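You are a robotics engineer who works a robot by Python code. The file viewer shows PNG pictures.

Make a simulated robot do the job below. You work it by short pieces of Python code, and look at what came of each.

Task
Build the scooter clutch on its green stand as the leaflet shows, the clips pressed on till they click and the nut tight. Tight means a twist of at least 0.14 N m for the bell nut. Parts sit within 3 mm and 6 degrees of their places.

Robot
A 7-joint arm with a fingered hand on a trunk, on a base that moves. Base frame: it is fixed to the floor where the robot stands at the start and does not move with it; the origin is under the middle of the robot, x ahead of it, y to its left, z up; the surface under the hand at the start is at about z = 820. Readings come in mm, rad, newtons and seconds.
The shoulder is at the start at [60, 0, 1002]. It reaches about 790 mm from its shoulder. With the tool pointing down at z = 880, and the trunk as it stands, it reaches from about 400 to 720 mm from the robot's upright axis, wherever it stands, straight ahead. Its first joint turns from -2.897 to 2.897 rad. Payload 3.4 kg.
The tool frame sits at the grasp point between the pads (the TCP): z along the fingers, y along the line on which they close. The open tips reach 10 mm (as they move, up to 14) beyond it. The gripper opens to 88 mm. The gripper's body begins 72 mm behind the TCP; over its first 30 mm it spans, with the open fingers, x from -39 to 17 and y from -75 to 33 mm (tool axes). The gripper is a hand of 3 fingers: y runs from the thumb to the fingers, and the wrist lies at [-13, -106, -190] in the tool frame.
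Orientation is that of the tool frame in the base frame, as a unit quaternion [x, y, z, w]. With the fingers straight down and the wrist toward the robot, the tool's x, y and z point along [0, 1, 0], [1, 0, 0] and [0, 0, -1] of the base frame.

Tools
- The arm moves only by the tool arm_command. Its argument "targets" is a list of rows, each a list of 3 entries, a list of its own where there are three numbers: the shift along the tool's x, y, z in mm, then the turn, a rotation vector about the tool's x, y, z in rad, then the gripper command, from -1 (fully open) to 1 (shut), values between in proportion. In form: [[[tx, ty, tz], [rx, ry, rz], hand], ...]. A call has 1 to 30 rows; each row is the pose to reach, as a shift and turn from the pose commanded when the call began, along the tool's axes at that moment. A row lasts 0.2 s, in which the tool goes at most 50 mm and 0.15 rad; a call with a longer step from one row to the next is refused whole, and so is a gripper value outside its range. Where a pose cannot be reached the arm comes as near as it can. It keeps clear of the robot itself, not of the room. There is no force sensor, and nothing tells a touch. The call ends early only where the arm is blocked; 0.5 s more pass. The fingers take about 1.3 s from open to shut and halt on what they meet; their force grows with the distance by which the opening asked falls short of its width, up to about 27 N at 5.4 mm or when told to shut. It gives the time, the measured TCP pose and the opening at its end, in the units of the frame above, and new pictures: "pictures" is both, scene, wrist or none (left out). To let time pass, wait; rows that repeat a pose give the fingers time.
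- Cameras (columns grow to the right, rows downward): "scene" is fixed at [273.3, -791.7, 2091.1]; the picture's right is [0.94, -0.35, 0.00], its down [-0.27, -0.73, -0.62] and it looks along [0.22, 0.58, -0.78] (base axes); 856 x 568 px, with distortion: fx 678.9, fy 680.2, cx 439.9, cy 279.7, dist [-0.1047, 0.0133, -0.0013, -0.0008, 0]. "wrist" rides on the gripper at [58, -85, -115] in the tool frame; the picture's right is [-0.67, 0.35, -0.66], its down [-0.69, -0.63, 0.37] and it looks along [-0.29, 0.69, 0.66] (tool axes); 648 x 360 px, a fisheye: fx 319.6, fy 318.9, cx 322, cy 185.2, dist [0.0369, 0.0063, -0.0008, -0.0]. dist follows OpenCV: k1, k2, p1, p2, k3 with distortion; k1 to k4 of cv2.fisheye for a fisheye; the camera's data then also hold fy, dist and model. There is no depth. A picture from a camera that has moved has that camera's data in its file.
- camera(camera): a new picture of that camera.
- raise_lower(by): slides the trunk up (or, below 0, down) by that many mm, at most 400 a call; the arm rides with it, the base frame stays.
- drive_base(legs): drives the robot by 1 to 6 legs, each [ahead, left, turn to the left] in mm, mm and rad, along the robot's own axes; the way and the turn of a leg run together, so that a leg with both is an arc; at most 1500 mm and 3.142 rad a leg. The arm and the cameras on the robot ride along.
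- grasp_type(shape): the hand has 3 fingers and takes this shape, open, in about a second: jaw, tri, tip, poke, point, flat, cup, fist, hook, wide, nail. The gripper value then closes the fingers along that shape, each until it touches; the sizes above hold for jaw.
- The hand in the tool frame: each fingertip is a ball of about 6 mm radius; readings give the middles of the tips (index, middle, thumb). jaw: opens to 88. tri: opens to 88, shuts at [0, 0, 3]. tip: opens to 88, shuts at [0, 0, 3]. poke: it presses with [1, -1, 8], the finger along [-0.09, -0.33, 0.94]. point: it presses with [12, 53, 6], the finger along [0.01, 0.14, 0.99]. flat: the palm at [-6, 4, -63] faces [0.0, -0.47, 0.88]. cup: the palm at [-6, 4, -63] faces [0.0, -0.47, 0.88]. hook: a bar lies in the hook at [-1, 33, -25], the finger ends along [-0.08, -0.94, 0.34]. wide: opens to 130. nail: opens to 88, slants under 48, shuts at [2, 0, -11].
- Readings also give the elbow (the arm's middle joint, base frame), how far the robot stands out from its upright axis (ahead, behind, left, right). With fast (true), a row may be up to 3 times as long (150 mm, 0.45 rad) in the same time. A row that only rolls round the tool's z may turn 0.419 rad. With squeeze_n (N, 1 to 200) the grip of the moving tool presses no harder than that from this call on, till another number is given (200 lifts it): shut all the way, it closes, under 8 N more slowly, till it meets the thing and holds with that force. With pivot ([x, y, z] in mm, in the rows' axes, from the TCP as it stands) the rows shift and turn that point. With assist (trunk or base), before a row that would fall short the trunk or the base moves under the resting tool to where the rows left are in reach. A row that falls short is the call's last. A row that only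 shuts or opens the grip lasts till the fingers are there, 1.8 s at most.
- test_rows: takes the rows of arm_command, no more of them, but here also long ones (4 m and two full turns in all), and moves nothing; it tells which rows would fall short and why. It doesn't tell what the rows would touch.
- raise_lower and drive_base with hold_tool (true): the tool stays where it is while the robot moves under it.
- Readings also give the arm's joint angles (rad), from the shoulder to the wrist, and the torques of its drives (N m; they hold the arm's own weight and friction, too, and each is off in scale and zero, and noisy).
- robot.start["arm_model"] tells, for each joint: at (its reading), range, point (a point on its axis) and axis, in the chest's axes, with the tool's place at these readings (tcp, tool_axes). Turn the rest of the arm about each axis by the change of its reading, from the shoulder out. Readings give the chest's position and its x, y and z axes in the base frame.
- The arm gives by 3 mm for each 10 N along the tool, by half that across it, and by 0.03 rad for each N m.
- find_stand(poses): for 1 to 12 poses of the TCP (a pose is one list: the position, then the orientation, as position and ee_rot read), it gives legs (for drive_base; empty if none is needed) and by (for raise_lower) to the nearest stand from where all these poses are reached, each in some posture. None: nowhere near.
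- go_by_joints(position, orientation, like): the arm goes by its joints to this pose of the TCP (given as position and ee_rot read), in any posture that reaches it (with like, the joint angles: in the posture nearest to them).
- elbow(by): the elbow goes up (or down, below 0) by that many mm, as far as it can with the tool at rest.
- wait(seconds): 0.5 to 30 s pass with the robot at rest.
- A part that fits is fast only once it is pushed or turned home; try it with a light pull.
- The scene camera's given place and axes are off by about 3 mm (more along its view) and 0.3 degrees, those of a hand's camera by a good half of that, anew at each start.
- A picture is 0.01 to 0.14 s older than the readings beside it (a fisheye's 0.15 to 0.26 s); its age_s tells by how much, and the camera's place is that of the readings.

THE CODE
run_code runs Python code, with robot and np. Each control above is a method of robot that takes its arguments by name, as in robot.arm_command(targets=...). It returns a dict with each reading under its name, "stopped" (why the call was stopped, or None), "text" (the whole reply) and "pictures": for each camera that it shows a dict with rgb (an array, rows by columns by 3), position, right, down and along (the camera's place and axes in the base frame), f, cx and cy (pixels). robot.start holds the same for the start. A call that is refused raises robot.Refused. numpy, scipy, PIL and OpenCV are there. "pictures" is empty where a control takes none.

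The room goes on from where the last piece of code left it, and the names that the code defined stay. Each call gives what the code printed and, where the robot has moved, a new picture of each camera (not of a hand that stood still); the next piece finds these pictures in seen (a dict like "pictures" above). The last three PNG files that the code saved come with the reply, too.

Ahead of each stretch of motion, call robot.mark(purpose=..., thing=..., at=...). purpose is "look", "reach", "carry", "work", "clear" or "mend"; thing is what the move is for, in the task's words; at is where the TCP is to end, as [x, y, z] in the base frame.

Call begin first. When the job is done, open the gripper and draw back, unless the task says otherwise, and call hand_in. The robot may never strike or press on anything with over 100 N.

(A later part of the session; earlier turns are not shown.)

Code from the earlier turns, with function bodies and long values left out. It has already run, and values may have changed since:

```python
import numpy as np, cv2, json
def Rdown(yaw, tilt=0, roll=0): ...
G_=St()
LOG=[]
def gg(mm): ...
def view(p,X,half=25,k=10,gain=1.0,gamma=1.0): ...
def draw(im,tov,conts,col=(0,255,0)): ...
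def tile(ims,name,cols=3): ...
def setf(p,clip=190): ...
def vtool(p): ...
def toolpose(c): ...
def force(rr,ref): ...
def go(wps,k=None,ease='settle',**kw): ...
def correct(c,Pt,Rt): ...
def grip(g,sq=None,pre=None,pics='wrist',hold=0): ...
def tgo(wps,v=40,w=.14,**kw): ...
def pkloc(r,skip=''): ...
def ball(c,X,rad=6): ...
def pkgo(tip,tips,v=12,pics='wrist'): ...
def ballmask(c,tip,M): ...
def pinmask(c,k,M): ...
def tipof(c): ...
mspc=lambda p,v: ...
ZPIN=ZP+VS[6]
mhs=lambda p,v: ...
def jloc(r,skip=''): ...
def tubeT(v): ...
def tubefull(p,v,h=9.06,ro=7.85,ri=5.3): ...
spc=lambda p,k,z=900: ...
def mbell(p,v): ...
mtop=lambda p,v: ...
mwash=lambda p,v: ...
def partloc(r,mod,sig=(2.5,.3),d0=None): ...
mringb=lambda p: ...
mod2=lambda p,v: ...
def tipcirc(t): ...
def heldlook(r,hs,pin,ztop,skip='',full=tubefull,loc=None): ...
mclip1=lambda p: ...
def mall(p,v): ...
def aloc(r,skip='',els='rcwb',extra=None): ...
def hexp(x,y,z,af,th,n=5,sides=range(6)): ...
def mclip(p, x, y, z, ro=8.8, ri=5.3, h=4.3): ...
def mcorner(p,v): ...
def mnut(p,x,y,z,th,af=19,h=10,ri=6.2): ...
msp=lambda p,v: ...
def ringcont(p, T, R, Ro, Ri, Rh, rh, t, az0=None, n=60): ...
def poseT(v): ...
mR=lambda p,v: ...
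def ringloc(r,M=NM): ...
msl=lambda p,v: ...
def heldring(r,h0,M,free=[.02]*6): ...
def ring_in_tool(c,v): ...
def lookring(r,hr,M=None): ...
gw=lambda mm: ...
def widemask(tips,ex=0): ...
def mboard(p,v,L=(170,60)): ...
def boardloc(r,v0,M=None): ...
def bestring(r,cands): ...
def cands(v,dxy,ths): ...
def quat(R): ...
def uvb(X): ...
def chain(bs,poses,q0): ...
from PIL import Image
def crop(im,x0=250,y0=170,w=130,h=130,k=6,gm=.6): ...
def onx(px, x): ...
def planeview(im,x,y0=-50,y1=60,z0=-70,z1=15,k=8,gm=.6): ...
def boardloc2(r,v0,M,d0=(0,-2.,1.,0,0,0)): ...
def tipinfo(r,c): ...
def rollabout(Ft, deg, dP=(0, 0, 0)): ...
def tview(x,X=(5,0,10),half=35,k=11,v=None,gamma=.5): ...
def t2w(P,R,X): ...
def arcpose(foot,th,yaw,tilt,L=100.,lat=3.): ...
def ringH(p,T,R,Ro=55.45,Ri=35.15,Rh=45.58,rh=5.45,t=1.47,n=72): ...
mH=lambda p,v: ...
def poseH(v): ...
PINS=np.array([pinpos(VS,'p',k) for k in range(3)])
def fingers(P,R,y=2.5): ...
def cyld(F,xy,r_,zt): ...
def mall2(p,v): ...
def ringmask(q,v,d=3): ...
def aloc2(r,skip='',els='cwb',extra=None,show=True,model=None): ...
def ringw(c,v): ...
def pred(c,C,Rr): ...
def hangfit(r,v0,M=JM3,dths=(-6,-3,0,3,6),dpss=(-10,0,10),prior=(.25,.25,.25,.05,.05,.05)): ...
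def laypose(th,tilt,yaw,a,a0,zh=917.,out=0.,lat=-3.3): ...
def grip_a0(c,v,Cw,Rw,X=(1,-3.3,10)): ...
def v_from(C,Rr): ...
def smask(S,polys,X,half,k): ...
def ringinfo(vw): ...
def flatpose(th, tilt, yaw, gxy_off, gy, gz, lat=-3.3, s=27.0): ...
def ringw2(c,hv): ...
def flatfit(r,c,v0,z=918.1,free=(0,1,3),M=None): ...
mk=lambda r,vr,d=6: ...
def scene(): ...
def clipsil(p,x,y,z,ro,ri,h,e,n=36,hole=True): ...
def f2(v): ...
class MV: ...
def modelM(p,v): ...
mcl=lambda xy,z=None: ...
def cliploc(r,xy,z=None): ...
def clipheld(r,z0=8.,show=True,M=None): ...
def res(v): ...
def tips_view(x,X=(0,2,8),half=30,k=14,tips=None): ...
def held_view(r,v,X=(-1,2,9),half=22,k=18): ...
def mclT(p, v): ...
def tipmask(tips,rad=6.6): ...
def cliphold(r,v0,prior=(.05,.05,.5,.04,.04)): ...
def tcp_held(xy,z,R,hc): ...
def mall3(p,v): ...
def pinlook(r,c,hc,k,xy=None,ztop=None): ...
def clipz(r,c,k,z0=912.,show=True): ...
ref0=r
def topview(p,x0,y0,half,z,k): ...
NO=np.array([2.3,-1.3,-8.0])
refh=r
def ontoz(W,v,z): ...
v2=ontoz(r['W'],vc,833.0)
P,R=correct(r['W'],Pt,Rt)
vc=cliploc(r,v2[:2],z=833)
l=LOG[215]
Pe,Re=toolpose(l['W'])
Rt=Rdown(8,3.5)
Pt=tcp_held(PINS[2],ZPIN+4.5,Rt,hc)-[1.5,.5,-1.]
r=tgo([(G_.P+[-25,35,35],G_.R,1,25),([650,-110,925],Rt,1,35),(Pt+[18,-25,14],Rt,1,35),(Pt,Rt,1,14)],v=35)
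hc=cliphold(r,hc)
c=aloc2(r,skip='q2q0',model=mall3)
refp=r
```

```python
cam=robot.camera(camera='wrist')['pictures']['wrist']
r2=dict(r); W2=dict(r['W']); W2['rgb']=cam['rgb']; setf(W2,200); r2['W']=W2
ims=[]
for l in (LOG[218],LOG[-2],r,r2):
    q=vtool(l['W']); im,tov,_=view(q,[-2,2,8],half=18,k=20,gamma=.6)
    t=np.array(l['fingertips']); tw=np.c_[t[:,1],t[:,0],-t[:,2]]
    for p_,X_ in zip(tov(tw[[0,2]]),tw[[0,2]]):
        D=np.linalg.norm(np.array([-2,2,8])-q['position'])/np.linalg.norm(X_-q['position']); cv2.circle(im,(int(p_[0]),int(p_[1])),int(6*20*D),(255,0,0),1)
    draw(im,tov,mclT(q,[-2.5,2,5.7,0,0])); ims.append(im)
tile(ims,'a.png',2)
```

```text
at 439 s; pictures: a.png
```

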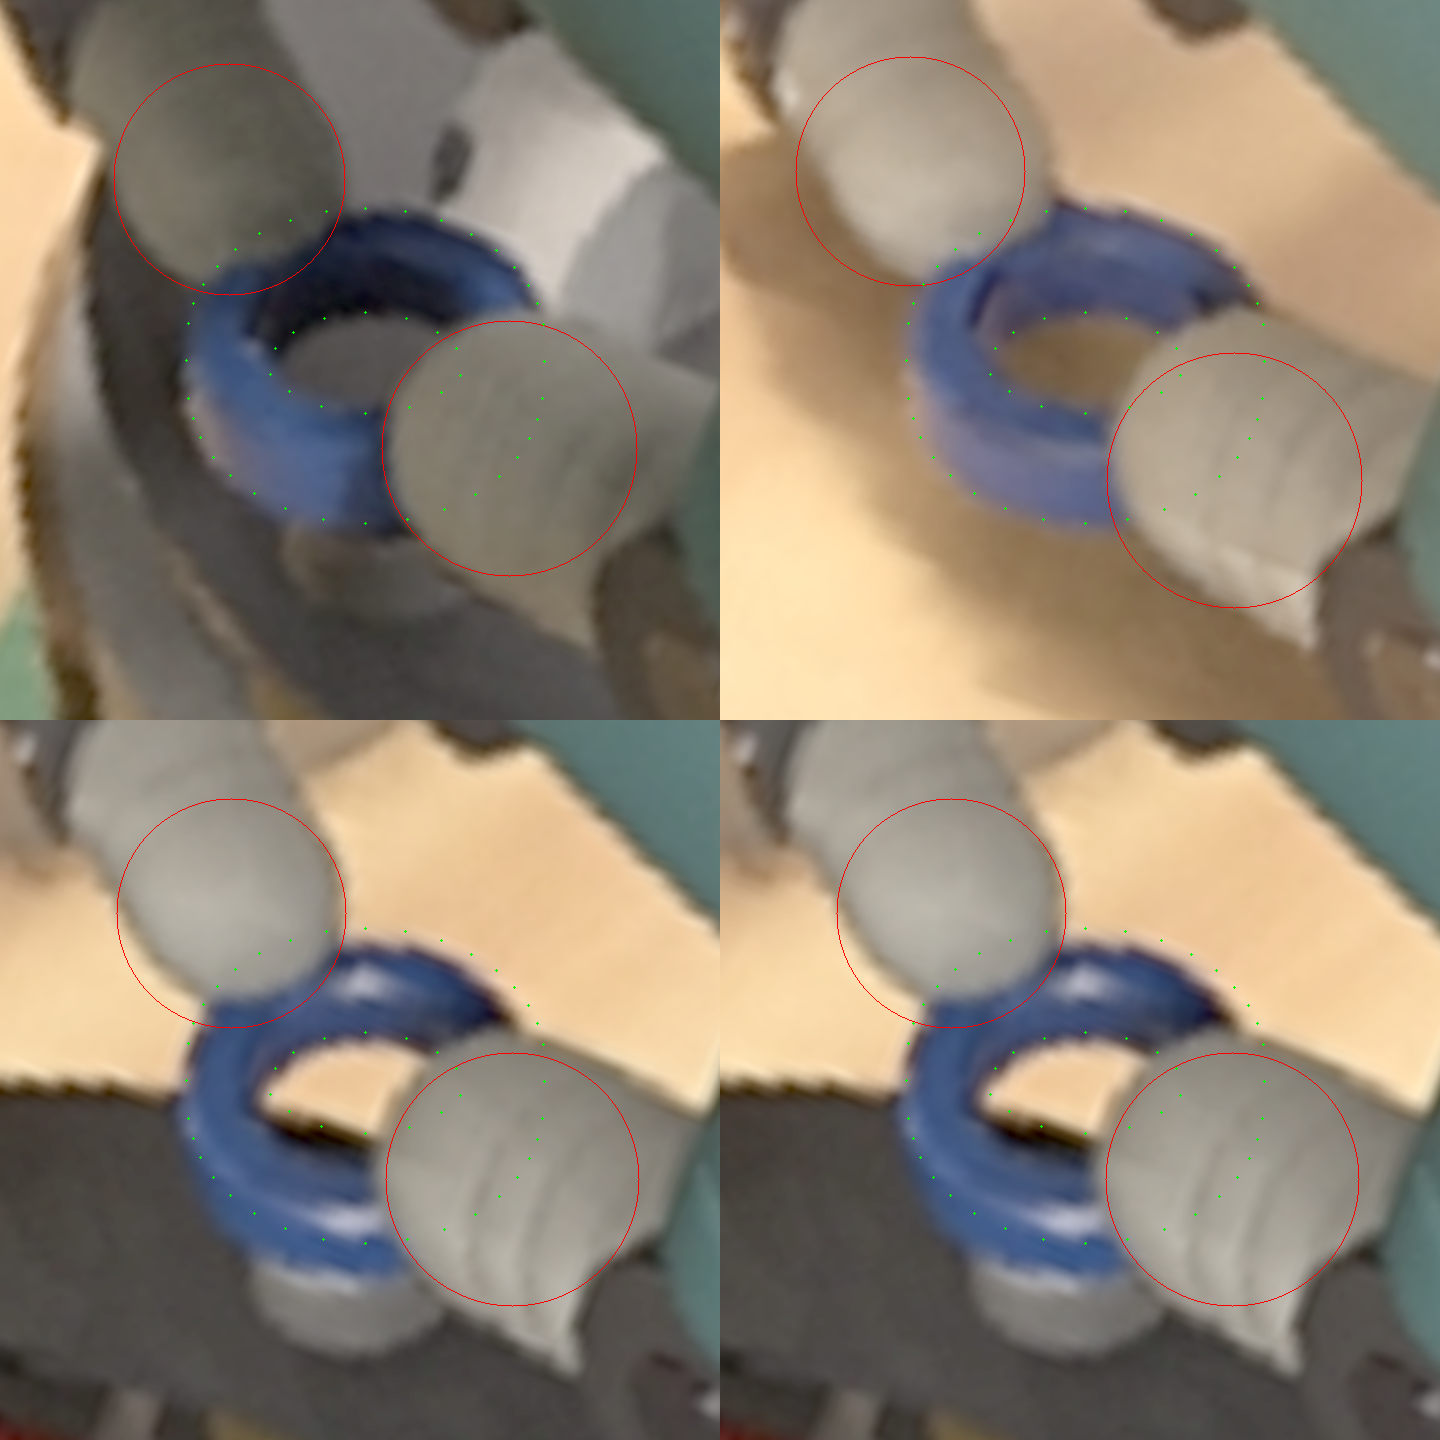

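```python
from scipy.optimize import least_squares
def bluefit(l,v0,pri=(2.,.05,.05,.06,.06),show=True):
    q=vtool(l['W']); X=np.array([-2,2,8.]); k=20
    im,tov,_=view(q,X,half=18,k=k,gamma=1); f=im.astype(float)+1
    bl=(f[...,2]-f[...,0])/(f[...,2]+f[...,0]+20); m=(bl>.06)
    m=cv2.morphologyEx(m.astype(np.uint8),cv2.MORPH_OPEN,np.ones((9,9),np.uint8))
    n,lab,st,_=cv2.connectedComponentsWithStats(m); m=(lab==1+np.argmax(st[1:,4])).astype(np.uint8)
    t=np.array(l['fingertips']); tw=np.c_[t[:,1],t[:,0],-t[:,2]][[0,2]]; tp=tov(tw)
    cs=np.vstack([x[:,0] for x in cv2.findContours(m,cv2.RETR_LIST,cv2.CHAIN_APPROX_NONE)[0]]).astype(float)[::6]
    keep=(np.linalg.norm(cs-tp[0],axis=1)>7*k)&(np.linalg.norm(cs-tp[1],axis=1)>7.8*k)&~((cs[:,0]>tp[1][0]-40)&(cs[:,1]>tp[1][1]-170)); cs=cs[keep]
    def dense(v):
        out=[]
        for j,c_ in enumerate(mclT(q,v)):
            u=tov(c_); u=np.vstack([u,u[:1]]) if j==0 else u
            s=np.linspace(0,len(u)-1,len(u)*12); out.append(np.c_[np.interp(s,np.arange(len(u)),u[:,0]),np.interp(s,np.arange(len(u)),u[:,1])])
        return np.vstack(out)
    def res(v):
        d=np.linalg.norm(cs[:,None]-dense(v)[None],axis=2).min(1)/k; return np.r_[d,(v-np.array(v0))*np.array(pri)]
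    v=least_squares(res,np.array(v0,float),loss='soft_l1',f_scale=.25,diff_step=None,x_scale=[1,1,1,5,5],jac='3-point').x
    print('held',v,'med %.2f'%np.median(res(v)[:-5]))
    im=((im/255.)**.6*255).astype(np.uint8)
    for p_ in cs: cv2.circle(im,(int(p_[0]),int(p_[1])),2,(255,0,0),-1)
    draw(im,tov,mclT(q,v)); return v,im
ims=[]
for l,v0 in((LOG[218],(-2.3,2,5.7,0,0)),(LOG[-2],(-2.3,2,5.7,0,0)),(r,(-2.3,2,4,0,0)),(r2,(-2.3,2,4,0,0))):
    v,im=bluefit(l,v0); ims.append(im)
tile(ims,'a.png',2); hc=v
pinlook(r,c,hc,2)
```

```text
held [-2.33  1.85  5.54  1.57 -4.74] med 0.36
held [ 0.78 -0.31  1.49  3.31 -4.68] med 0.19
held [ -2.48   2.63   4.02   1.24 -13.72] med 0.27
held [ -2.48   2.65   4.02   1.67 -14.17] med 0.25
clip at [554.55  30.87 922.32] move [ 1.84 -0.04] above pin top 4.2
at 439 s; pictures: a.png, b.png
```

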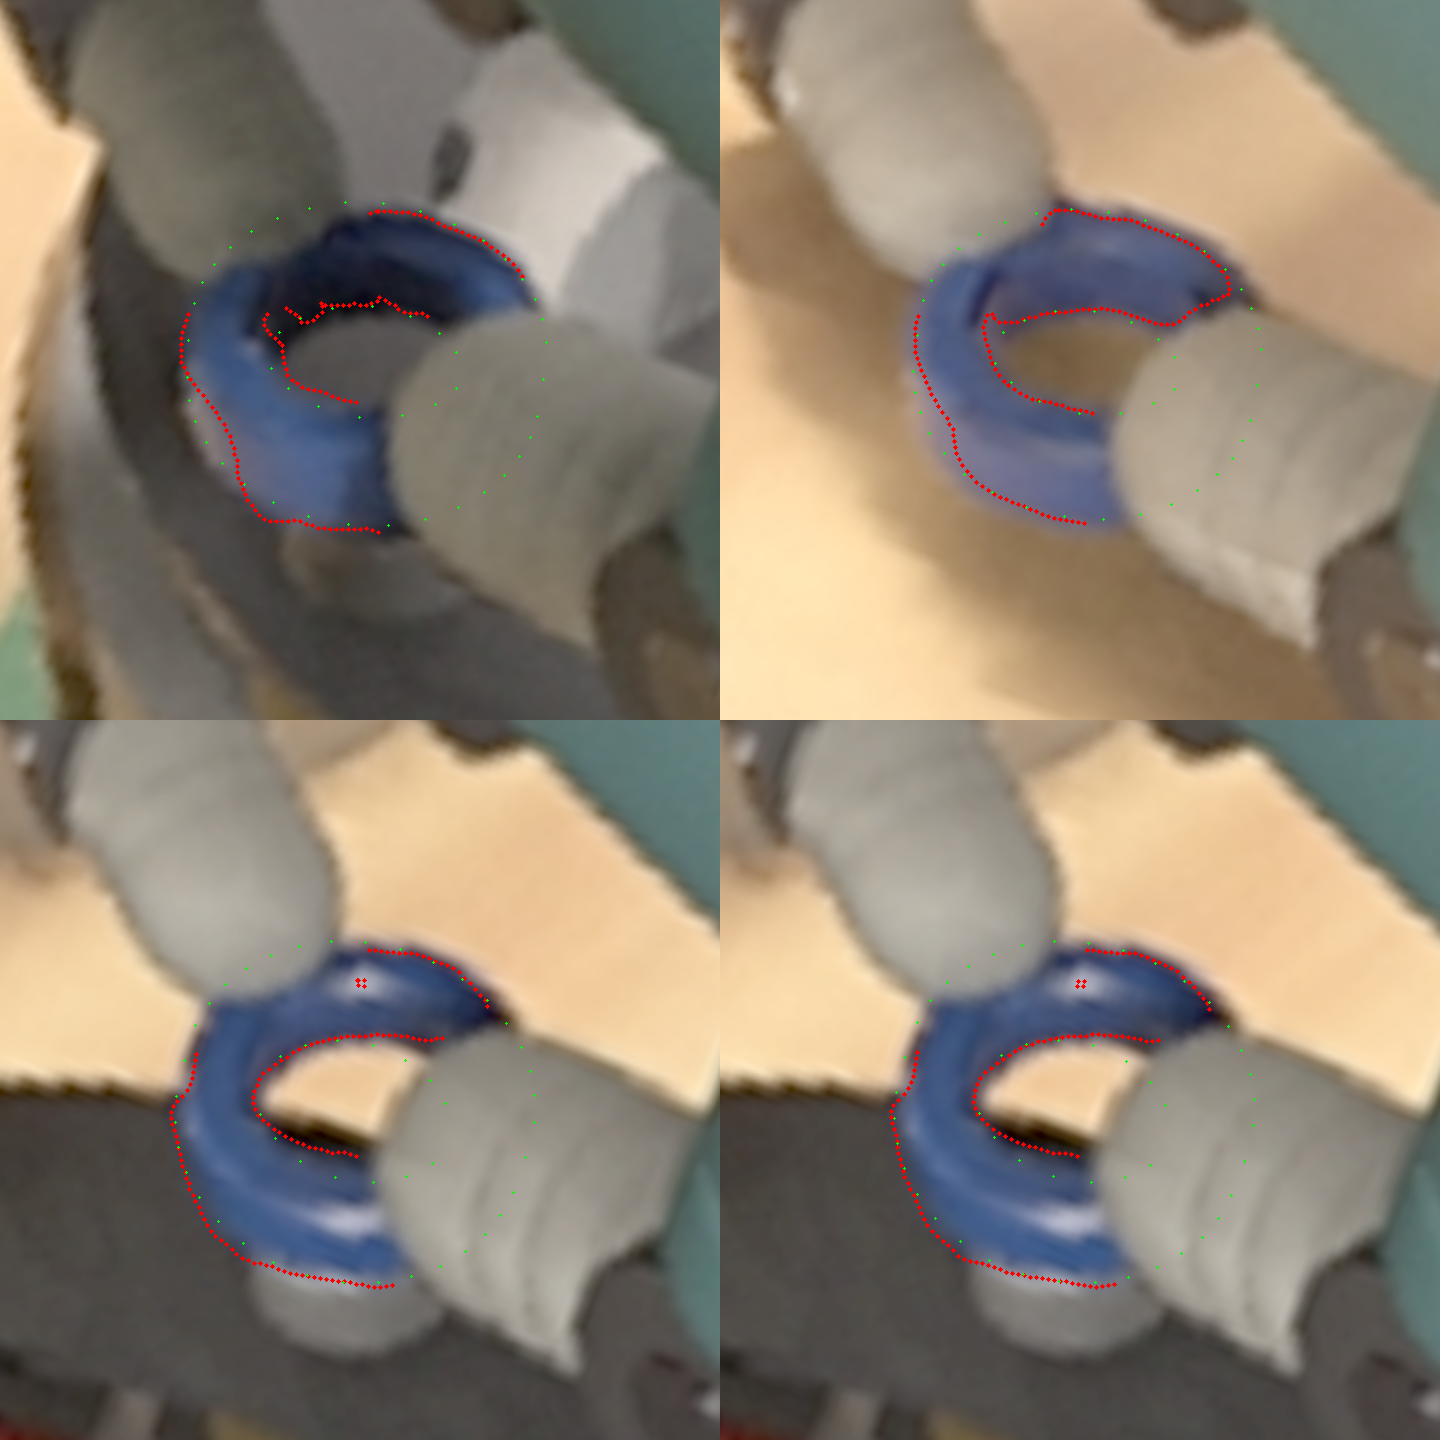

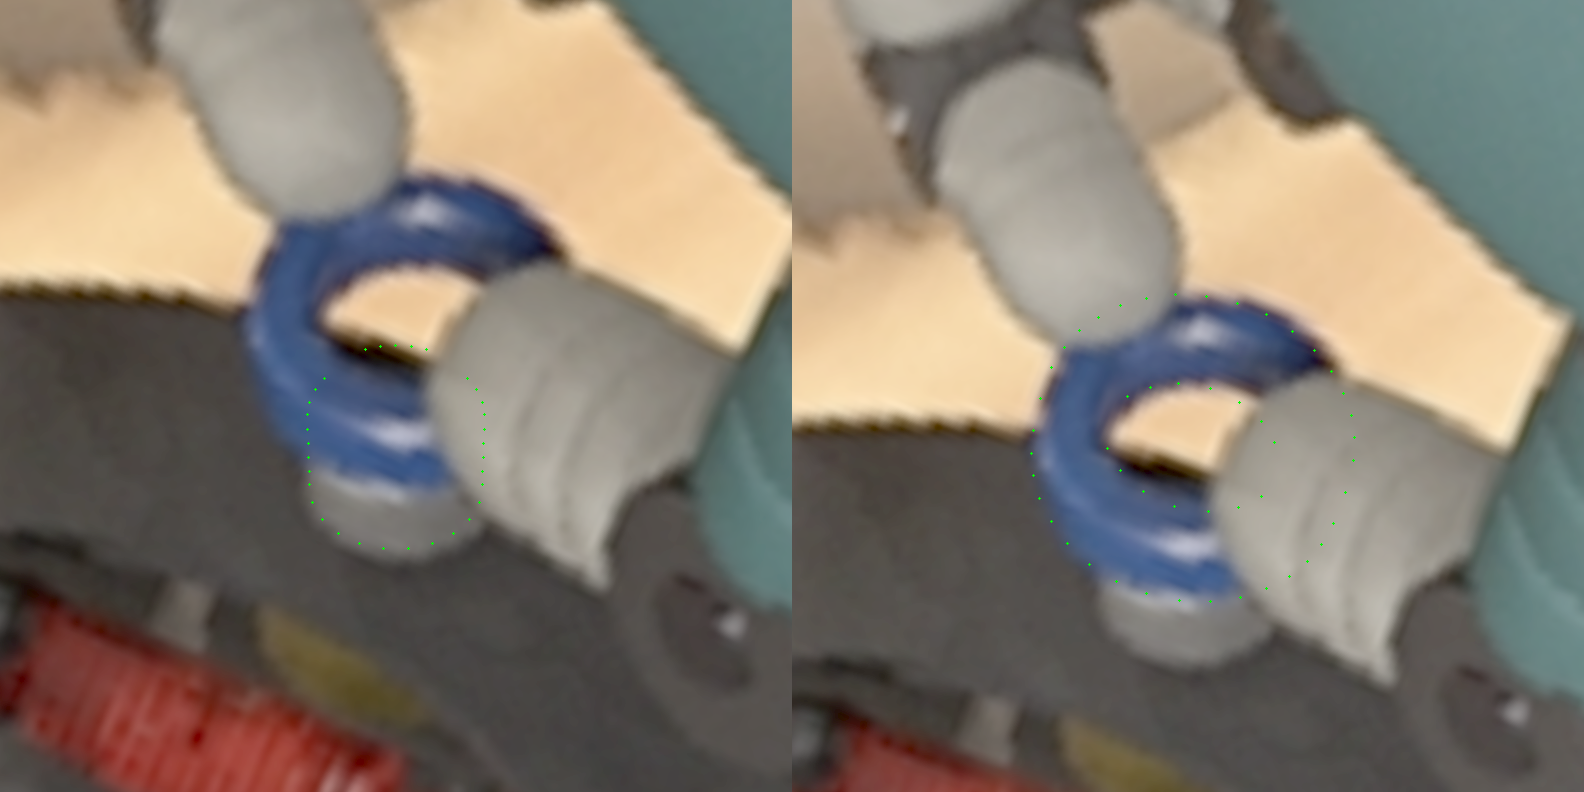

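```python
hc=np.array([-2.4,2.5,4.1,1,-10]); pin2=PINS[2]+[-.4,.2]
Rt=Rdown(8,-4.5); Pt=tcp_held(pin2,ZPIN+.3,Rt,hc+[.3,0,0,0,0])
P,R=correct(c,Pt,Rt); print(P-G_.P)
r=go([(P+[0,0,2.5],R,1,2),(P,R,1,2)],w=.05,k=.3,pics='wrist')
print(force(r,refp))
v,im=bluefit(r,(-2.3,2.3,4,0,-8)); c=aloc2(r,skip='q2q0',model=mall3,show=False); Image.fromarray(im).save('a.png'); pinlook(r,c,v,2,xy=pin2)
```

```text
[ 0.48  0.21 -4.36]
t 440.1 aim [558.19  28.67 914.23] est-aim [-0.4   1.03 -0.21] rerr [-0.03  0.51  0.23] gap 10.7 None
   tips [[1.9, 10.0, -9.9], [-6.2, -2.0, -49.0], [1.6, -14.2, -11.7]] q [0.014, -0.04, 0.166, 2.225, -0.442, 0.473, 0.744] tau [-0.24, -6.57, -0.47, -4.6, -0.13, -0.28, 0.03]
[ 0.27  0.43 -1.52]
held [-7.68  5.31  9.53  3.74 -5.34] med 0.25
loc [ 0.05  0.98 -0.69  0.08 -0.22 -0.21] [0.22] [558.14  30.56 913.59]
clip at [550.62  34.78 923.77] move [ 5.37 -3.75] above pin top 5.7
at 440 s; pictures: scene, wrist, a.png, b.png
```

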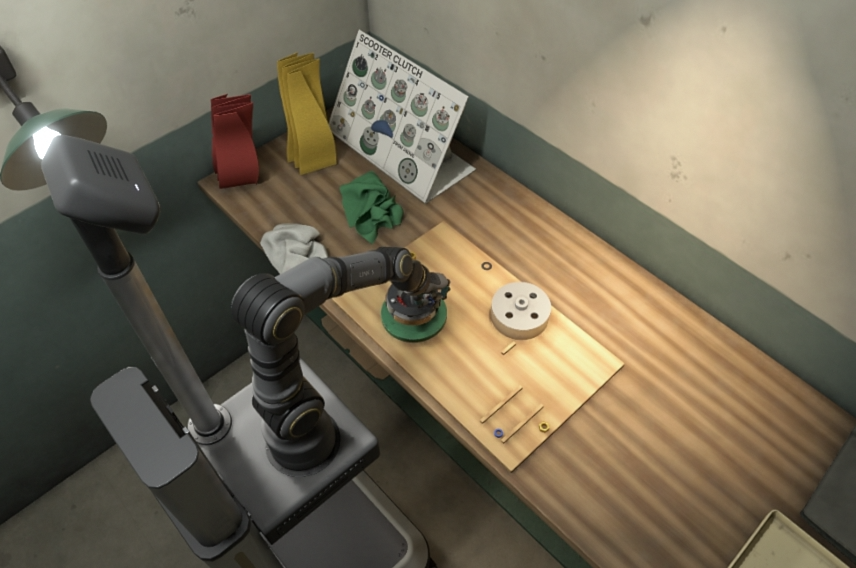

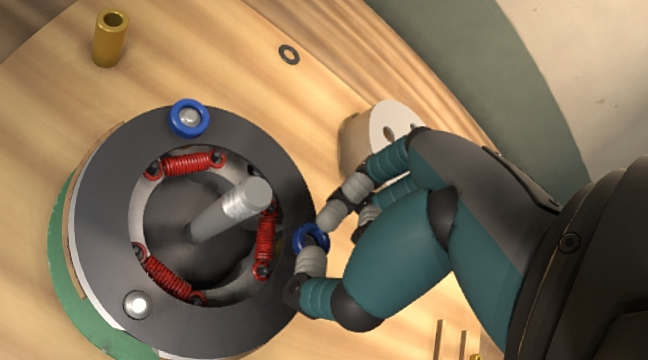

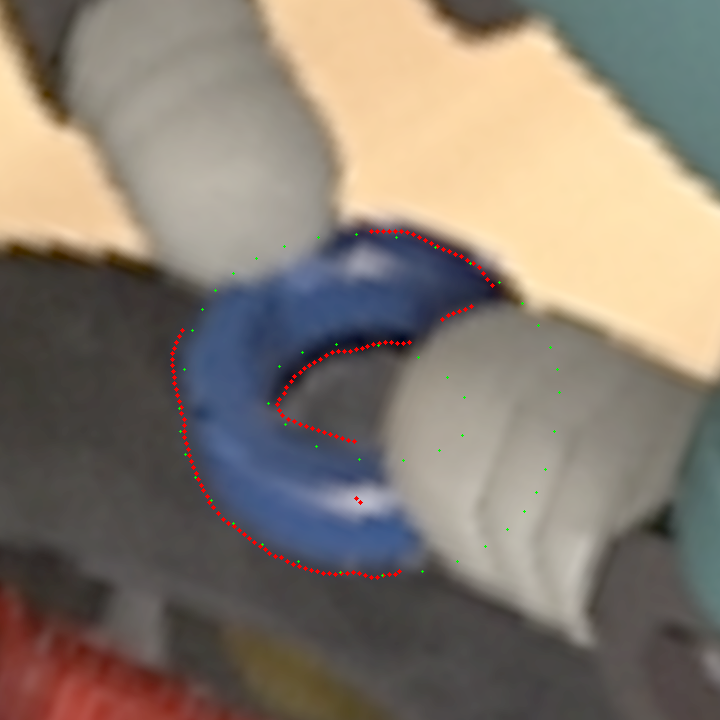

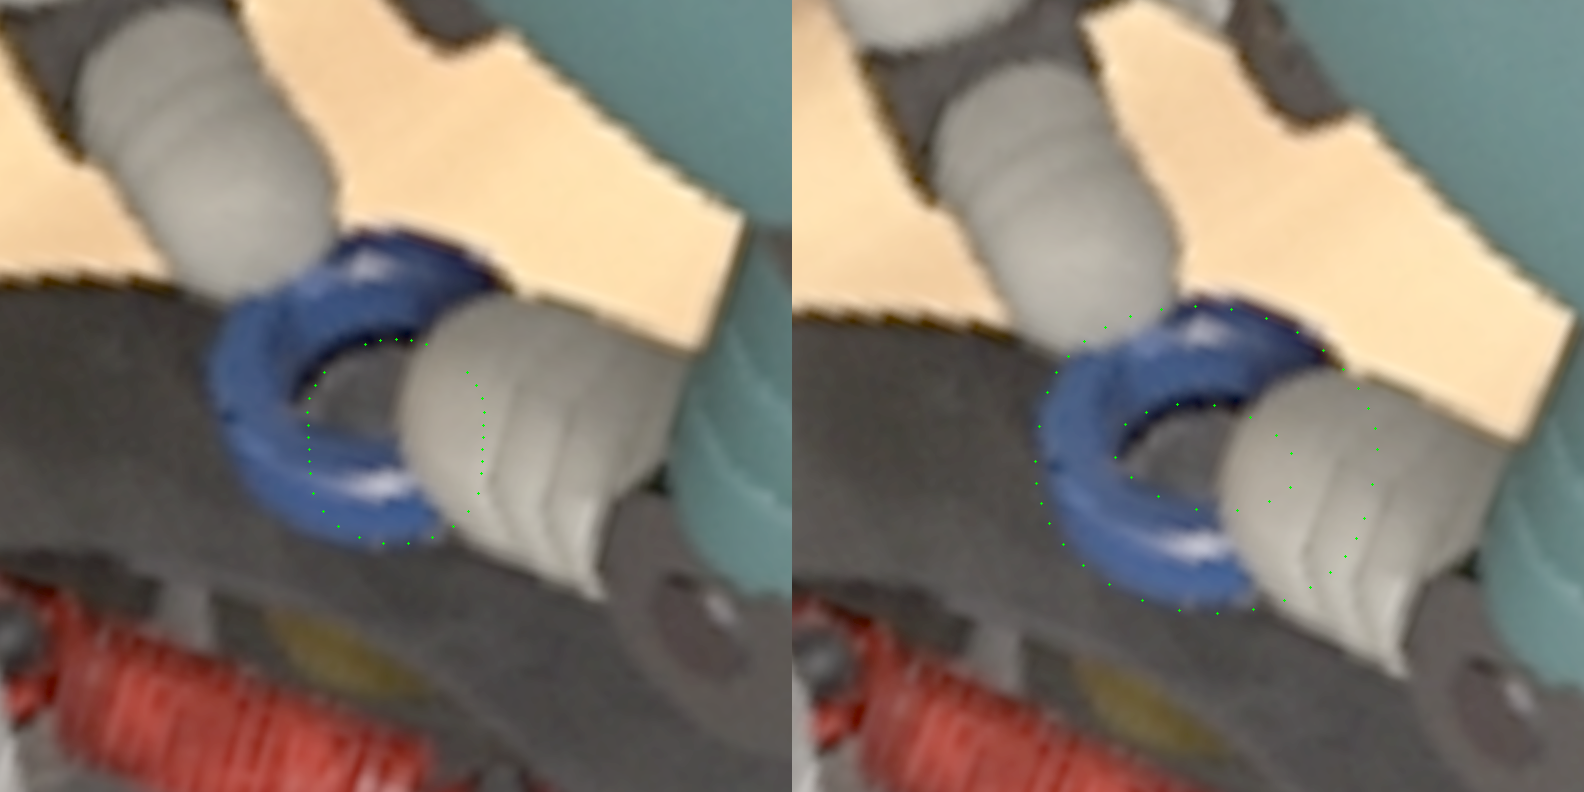

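```python
Pe,Re=toolpose(c); X=t2w(Pe,Re,hc[:3]); print(X, pin2-X[:2])
d=np.r_[.5,-1.7,0]
r=go([(G_.P+d+[0,0,-.5],G_.R,1,2),(G_.P+d+[0,0,-5.5],G_.R,1,2)],k=0,pics='wrist')
print(force(r,refp))
c=aloc2(r,skip='q2q0',model=mall3,show=False); pinlook(r,c,hc,2,xy=pin2)
```

```text
[555.77  32.72 917.89] [ 0.22 -1.69]
t 441.6 aim [558.57  27.28 908.67] est-aim [-1.    1.31  0.38] rerr [0.06 0.28 0.16] gap 11.1 None
   tips [[3.2, 10.5, -9.9], [-6.2, -2.0, -49.0], [1.6, -14.2, -11.7]] q [0.016, -0.033, 0.166, 2.236, -0.457, 0.457, 0.761] tau [0.2, -4.46, -1.31, -3.39, -0.16, -0.04, -0.12]
[-1.68  1.19  3.59]
loc [-0.46  1.62 -0.53  0.07 -0.27 -0.32] [0.25] [557.44  29.91 908.87]
clip at [555.05  32.06 913.17] move [ 0.94 -1.03] above pin top -4.9
at 442 s; pictures: scene, wrist, b.png
```

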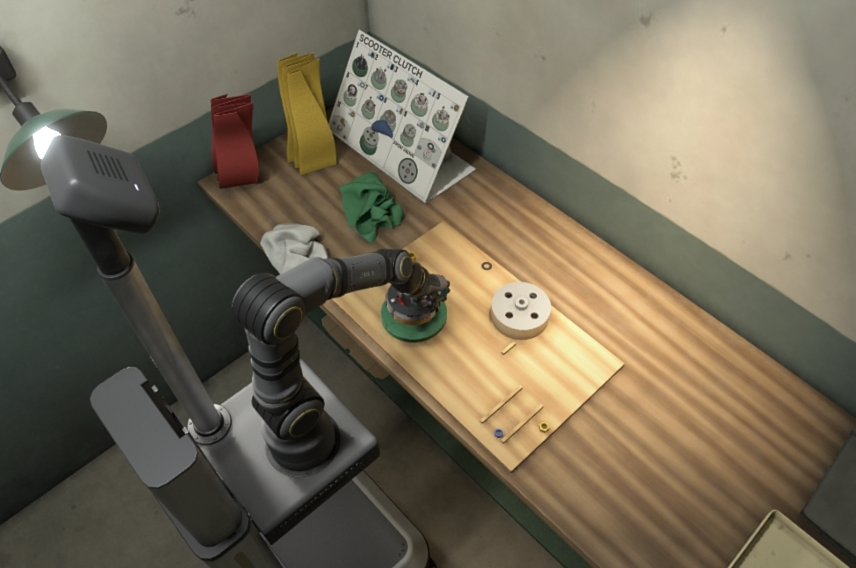

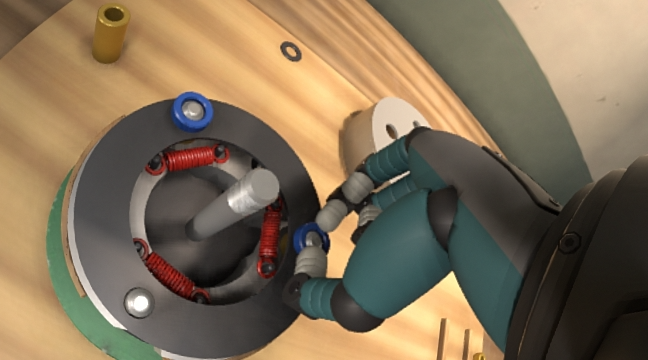

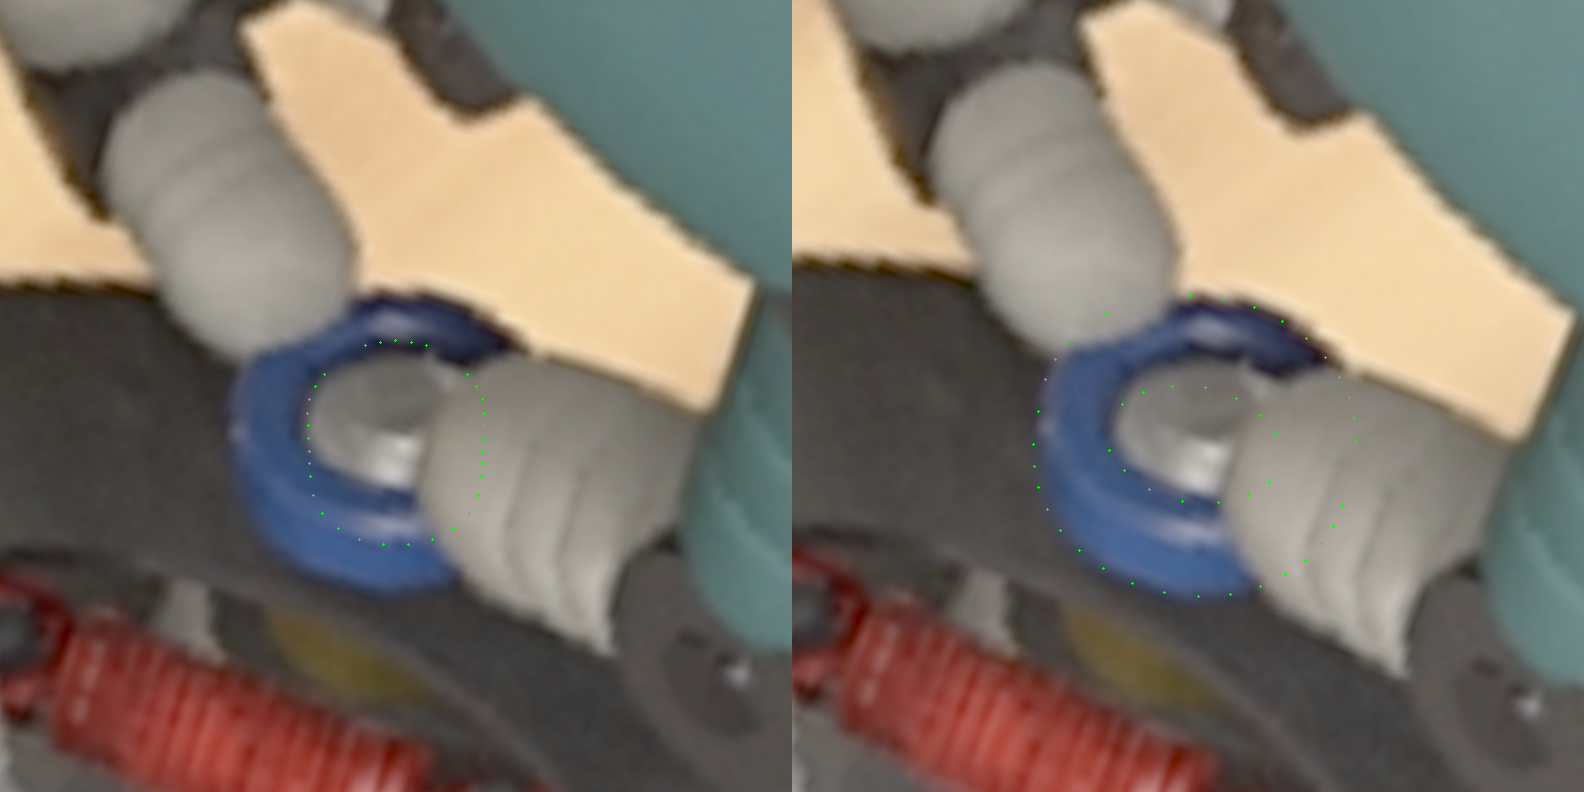

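```python
Rt=Rdown(8,3.5); TM=np.array([2.1,-.2,-11.3])
Pt=np.r_[pin2,0]-Rt@TM; Pt[2]=913.0
P,R=correct(c,Pt,Rt); P[2]=Pt[2]+.6; print(P,G_.P)
robot.mark(purpose='work',thing='second blue clip: press till it clicks',at=(P+[0,0,-7]).round(1).tolist())
r=go([(G_.P+[0,0,-1],G_.R,1,1),(G_.P+[0,0,-1],G_.R,gg(20),.5),(G_.P+[0,0,0],G_.R,gg(20),.5),(P+[0,0,1.5],R,gg(20),3),(P+[0,0,1],R,gg(8),.2),(P,R,gg(8),.5)],w=.06,k=.3,pics='wrist',squeeze_n=200)
refp=r
c=aloc2(r,skip='q2q0',model=mall3,show=False); clipz(r,c,2)
Pe,Re=toolpose(c); t=np.array(r['fingertips']); print('tips mid - pin',(Pe+Re@((t[0]+t[2])/2))-np.r_[pin2,922.9], Pt-Pe)
```

```text
[558.3   26.45 913.6 ] [558.57  27.28 908.67]
t 445.7 aim [558.3   26.45 913.6 ] est-aim [-1.04  0.54 -0.13] rerr [0.06 0.08 0.01] gap 8.5 None
   tips [[1.3, 9.9, -11.0], [-6.8, -3.0, -40.5], [2.3, -10.6, -11.8]] q [0.051, -0.101, 0.237, 2.351, -0.846, 0.351, 1.173] tau [-0.56, -3.97, -0.18, -4.01, 0.01, -0.27, -0.03]
loc [ 0.44  1.76 -1.52  0.02 -0.31 -0.29] [0.29] [558.06  28.27 912.48]
clip on pin [-0.16  0.68] bottom z 911.74 sc 11.9
tips mid - pin [ 0.74 -1.11  0.93] [-0.9   0.8   0.52]
at 446 s; pictures: scene, wrist, b.png
```

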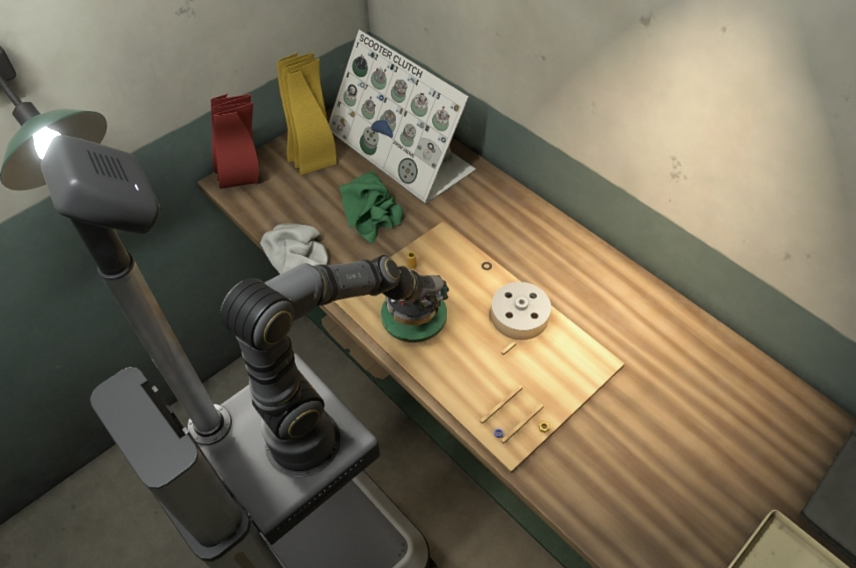

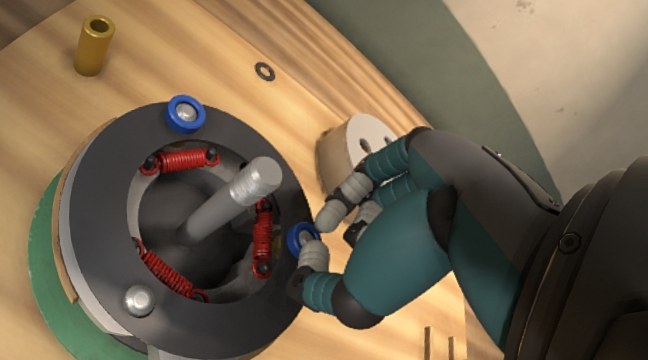

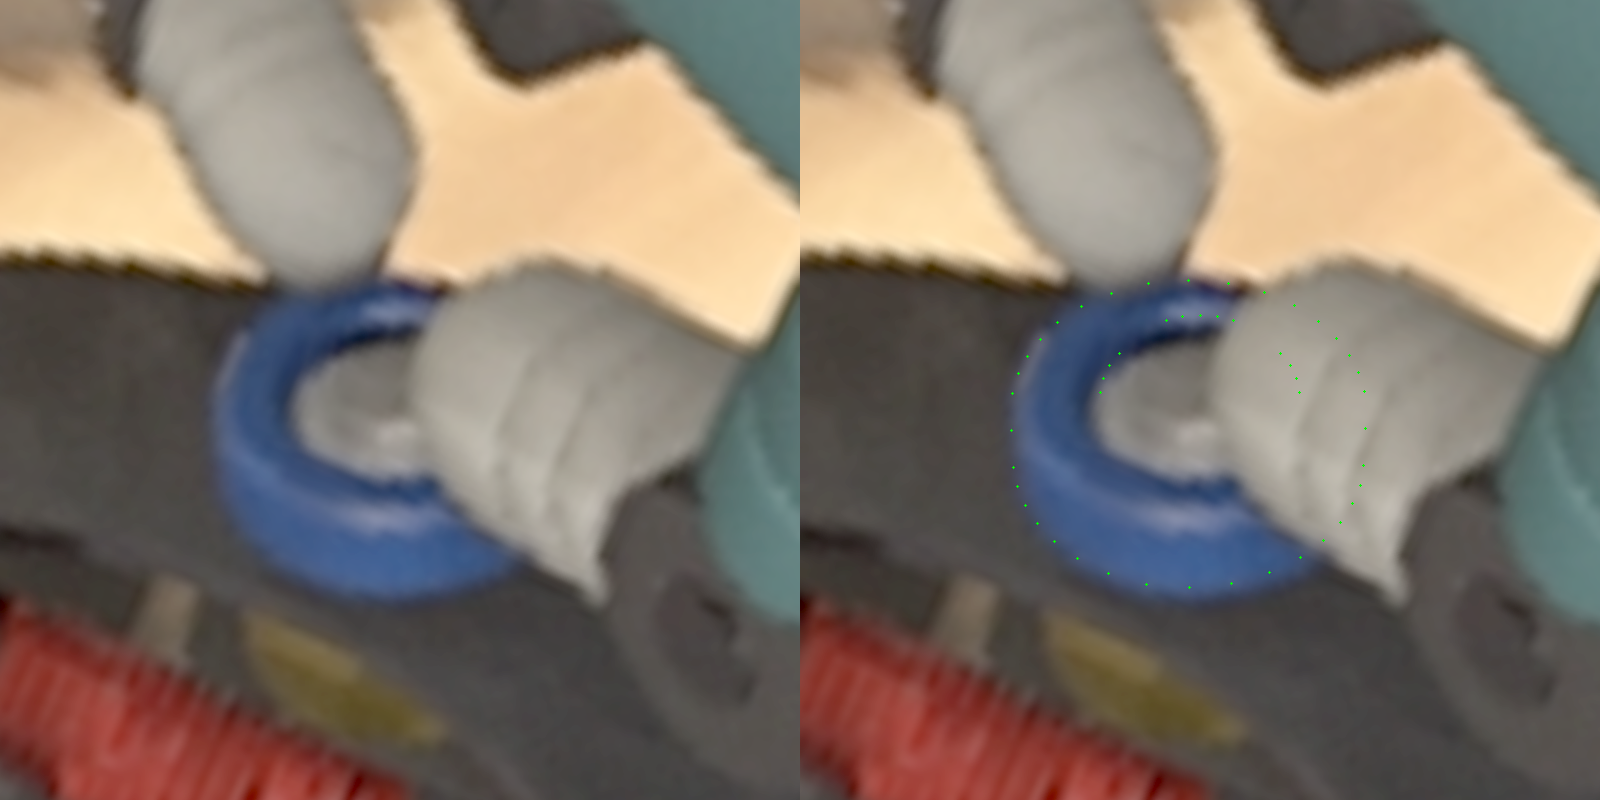

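```python
d=np.r_[-1.0,1.0,0]
r=go([(G_.P+d+[0,0,-.7],G_.R,G_.g,1.5),(G_.P+d+[0,0,-8],G_.R,G_.g,2.5)],k=0,pics='wrist')
print(force(r,refp))
c=aloc2(r,skip='q2q0',model=mall3,show=False); clipz(r,c,2)
Pe,Re=toolpose(c); t=np.array(r['fingertips']); print('tips mid - pin',(Pe+Re@((t[0]+t[2])/2))-np.r_[pin2,922.9])
```

```text
t 447.6 aim [556.99  27.61 905.56] est-aim [-1.64  0.87  4.51] rerr [ 0.3  -0.17  0.18] gap 5.8 None
   tips [[3.5, 4.7, -13.5], [-7.3, -2.9, -44.8], [0.8, -5.3, -14.8]] q [0.058, -0.096, 0.25, 2.36, -0.89, 0.34, 1.222] tau [0.11, 0.3, -1.06, -1.49, 0.07, -0.02, -0.12]
[-6.23 -0.92 12.41]
loc [ 0.12  1.41 -1.78  0.01 -0.32 -0.44] [0.34] [555.72  29.12 908.84]
clip on pin [0.04 0.41] bottom z 910.90 sc 11.3
tips mid - pin [-1.83  0.03  0.03]
at 448 s; pictures: scene, wrist, b.png
```

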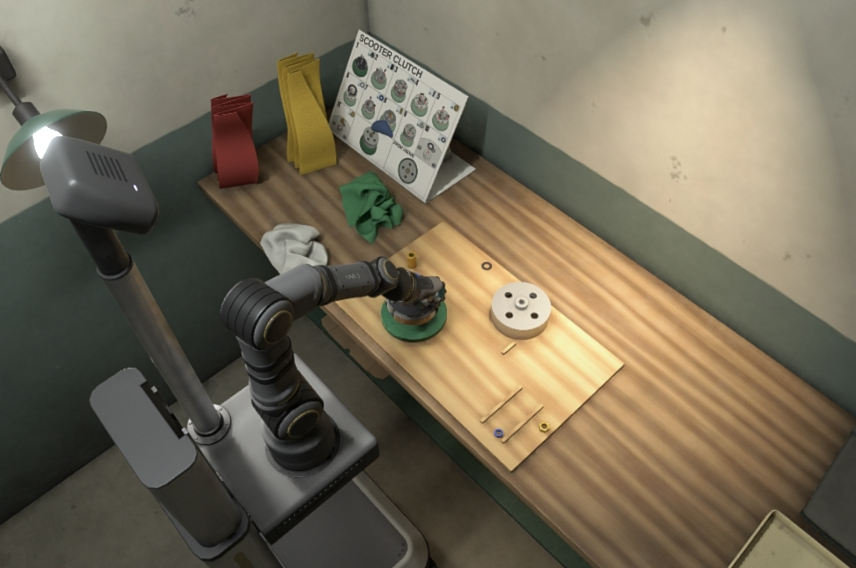

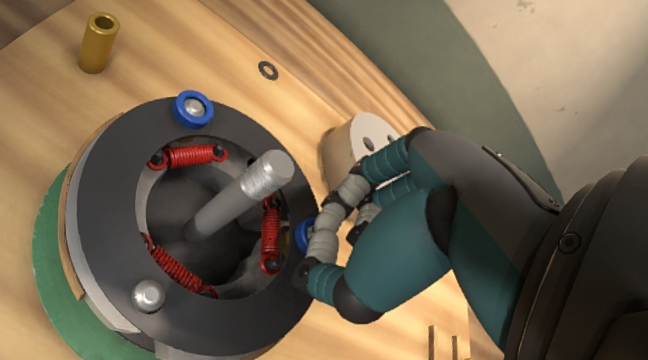

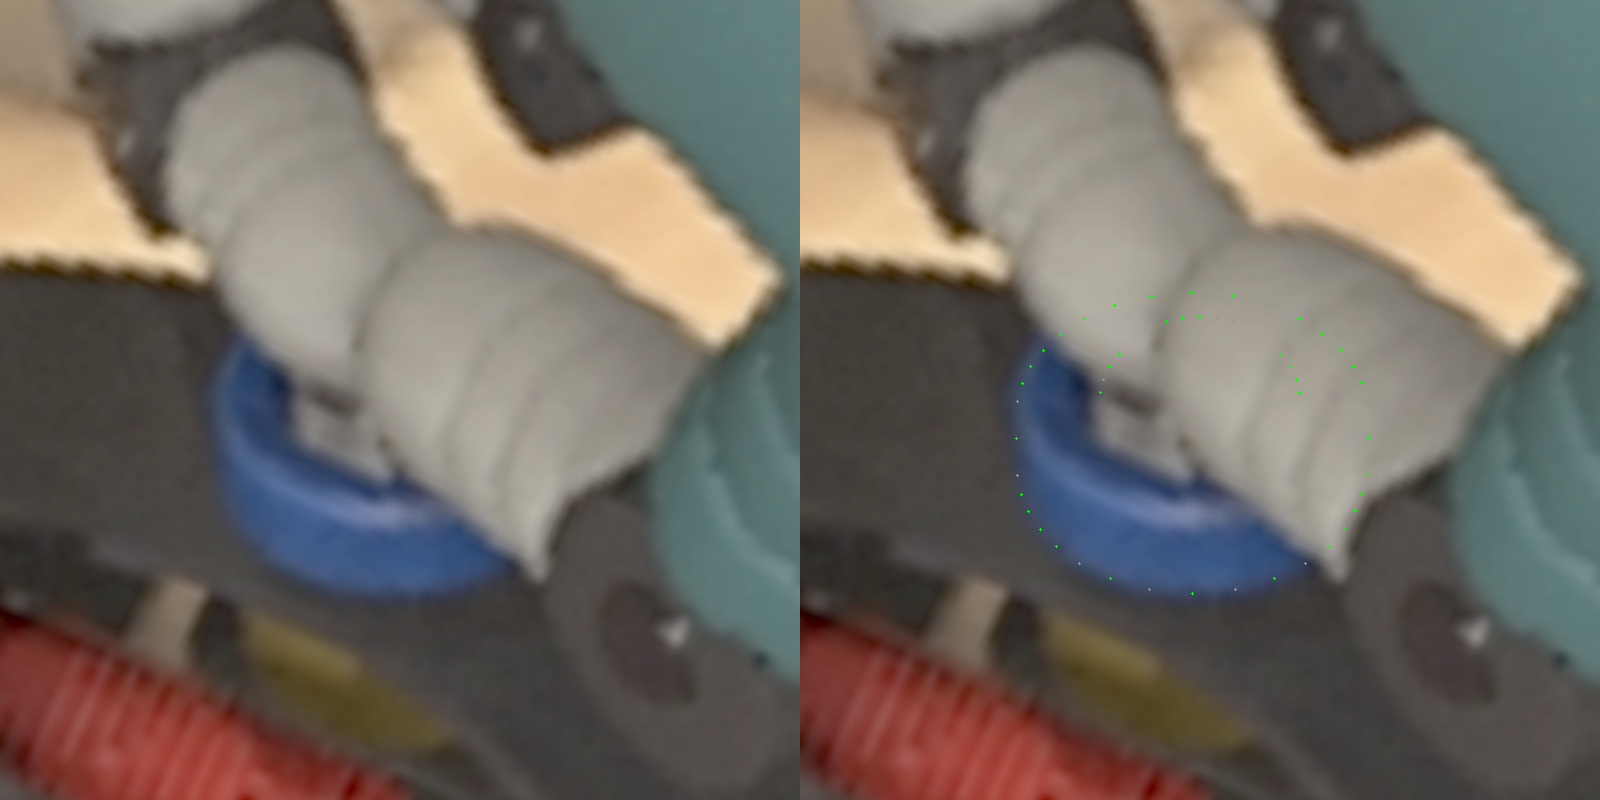

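```python
Pb=np.r_[G_.P[:2]+[.6,-.2],0]
robot.mark(purpose='work',thing='second blue clip: check with a light pull',at=[float(Pb[0]),float(Pb[1]),907.])
r=go([(np.r_[G_.P[:2],914.5],G_.R,G_.g,5),(Pb+[0,0,915],G_.R,gg(25),.5),(Pb+[0,0,914.5],G_.R,gg(25),.5),(Pb+[0,0,907.3],G_.R,gg(25),4)],v=6,k=0,pics='wrist')
print(force(r,refp), r['position'])
c=aloc2(r,skip='q2q0',model=mall3,show=False); clipz(r,c,2)
Pe,Re=toolpose(c); print('pin in tool',Re.T@(np.r_[pin2,915]-Pe))
ims=[]
for l,k_,sk in((ref0,0,'q0'),(r,2,'q2q0')):
    cc=aloc2(l,skip=sk,model=mall3,show=False); im,tov,_=view(cc,np.r_[PINS[k_],916],half=13,k=30,gamma=.6); ims.append(im)
tile(ims,'a.png',2)
```

```text
t 450.3 aim [557.59  27.41 907.3 ] est-aim [1.01 0.31 0.14] rerr [ 0.14 -0.18  0.17] gap 24.3 None
   tips [[1.6, 17.5, -9.4], [-7.1, -3.5, -39.8], [1.9, -18.8, -11.9]] q [0.059, -0.087, 0.25, 2.358, -0.899, 0.34, 1.23] tau [-0.15, -4.67, -1.05, -3.53, -0.08, -0.1, -0.1]
[-0.24  1.29 -0.21] [558.6, 27.7, 906.8]
loc [-0.8   2.2  -0.95  0.1  -0.21 -0.38] [0.34] [557.91  29.46 906.78]
clip on pin [-0.68  0.43] bottom z 911.99 sc 18.1
pin in tool [ 1.82 -1.15 -8.31]
loc [ 3.2   0.74 -1.1  -0.17 -0.16 -0.47] [0.29] [552.07 108.81 906.48]
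loc [-0.8   2.2  -0.95  0.1  -0.21 -0.38] [0.34] [557.91  29.46 906.78]
at 450 s; pictures: scene, wrist, b.png, a.png
```

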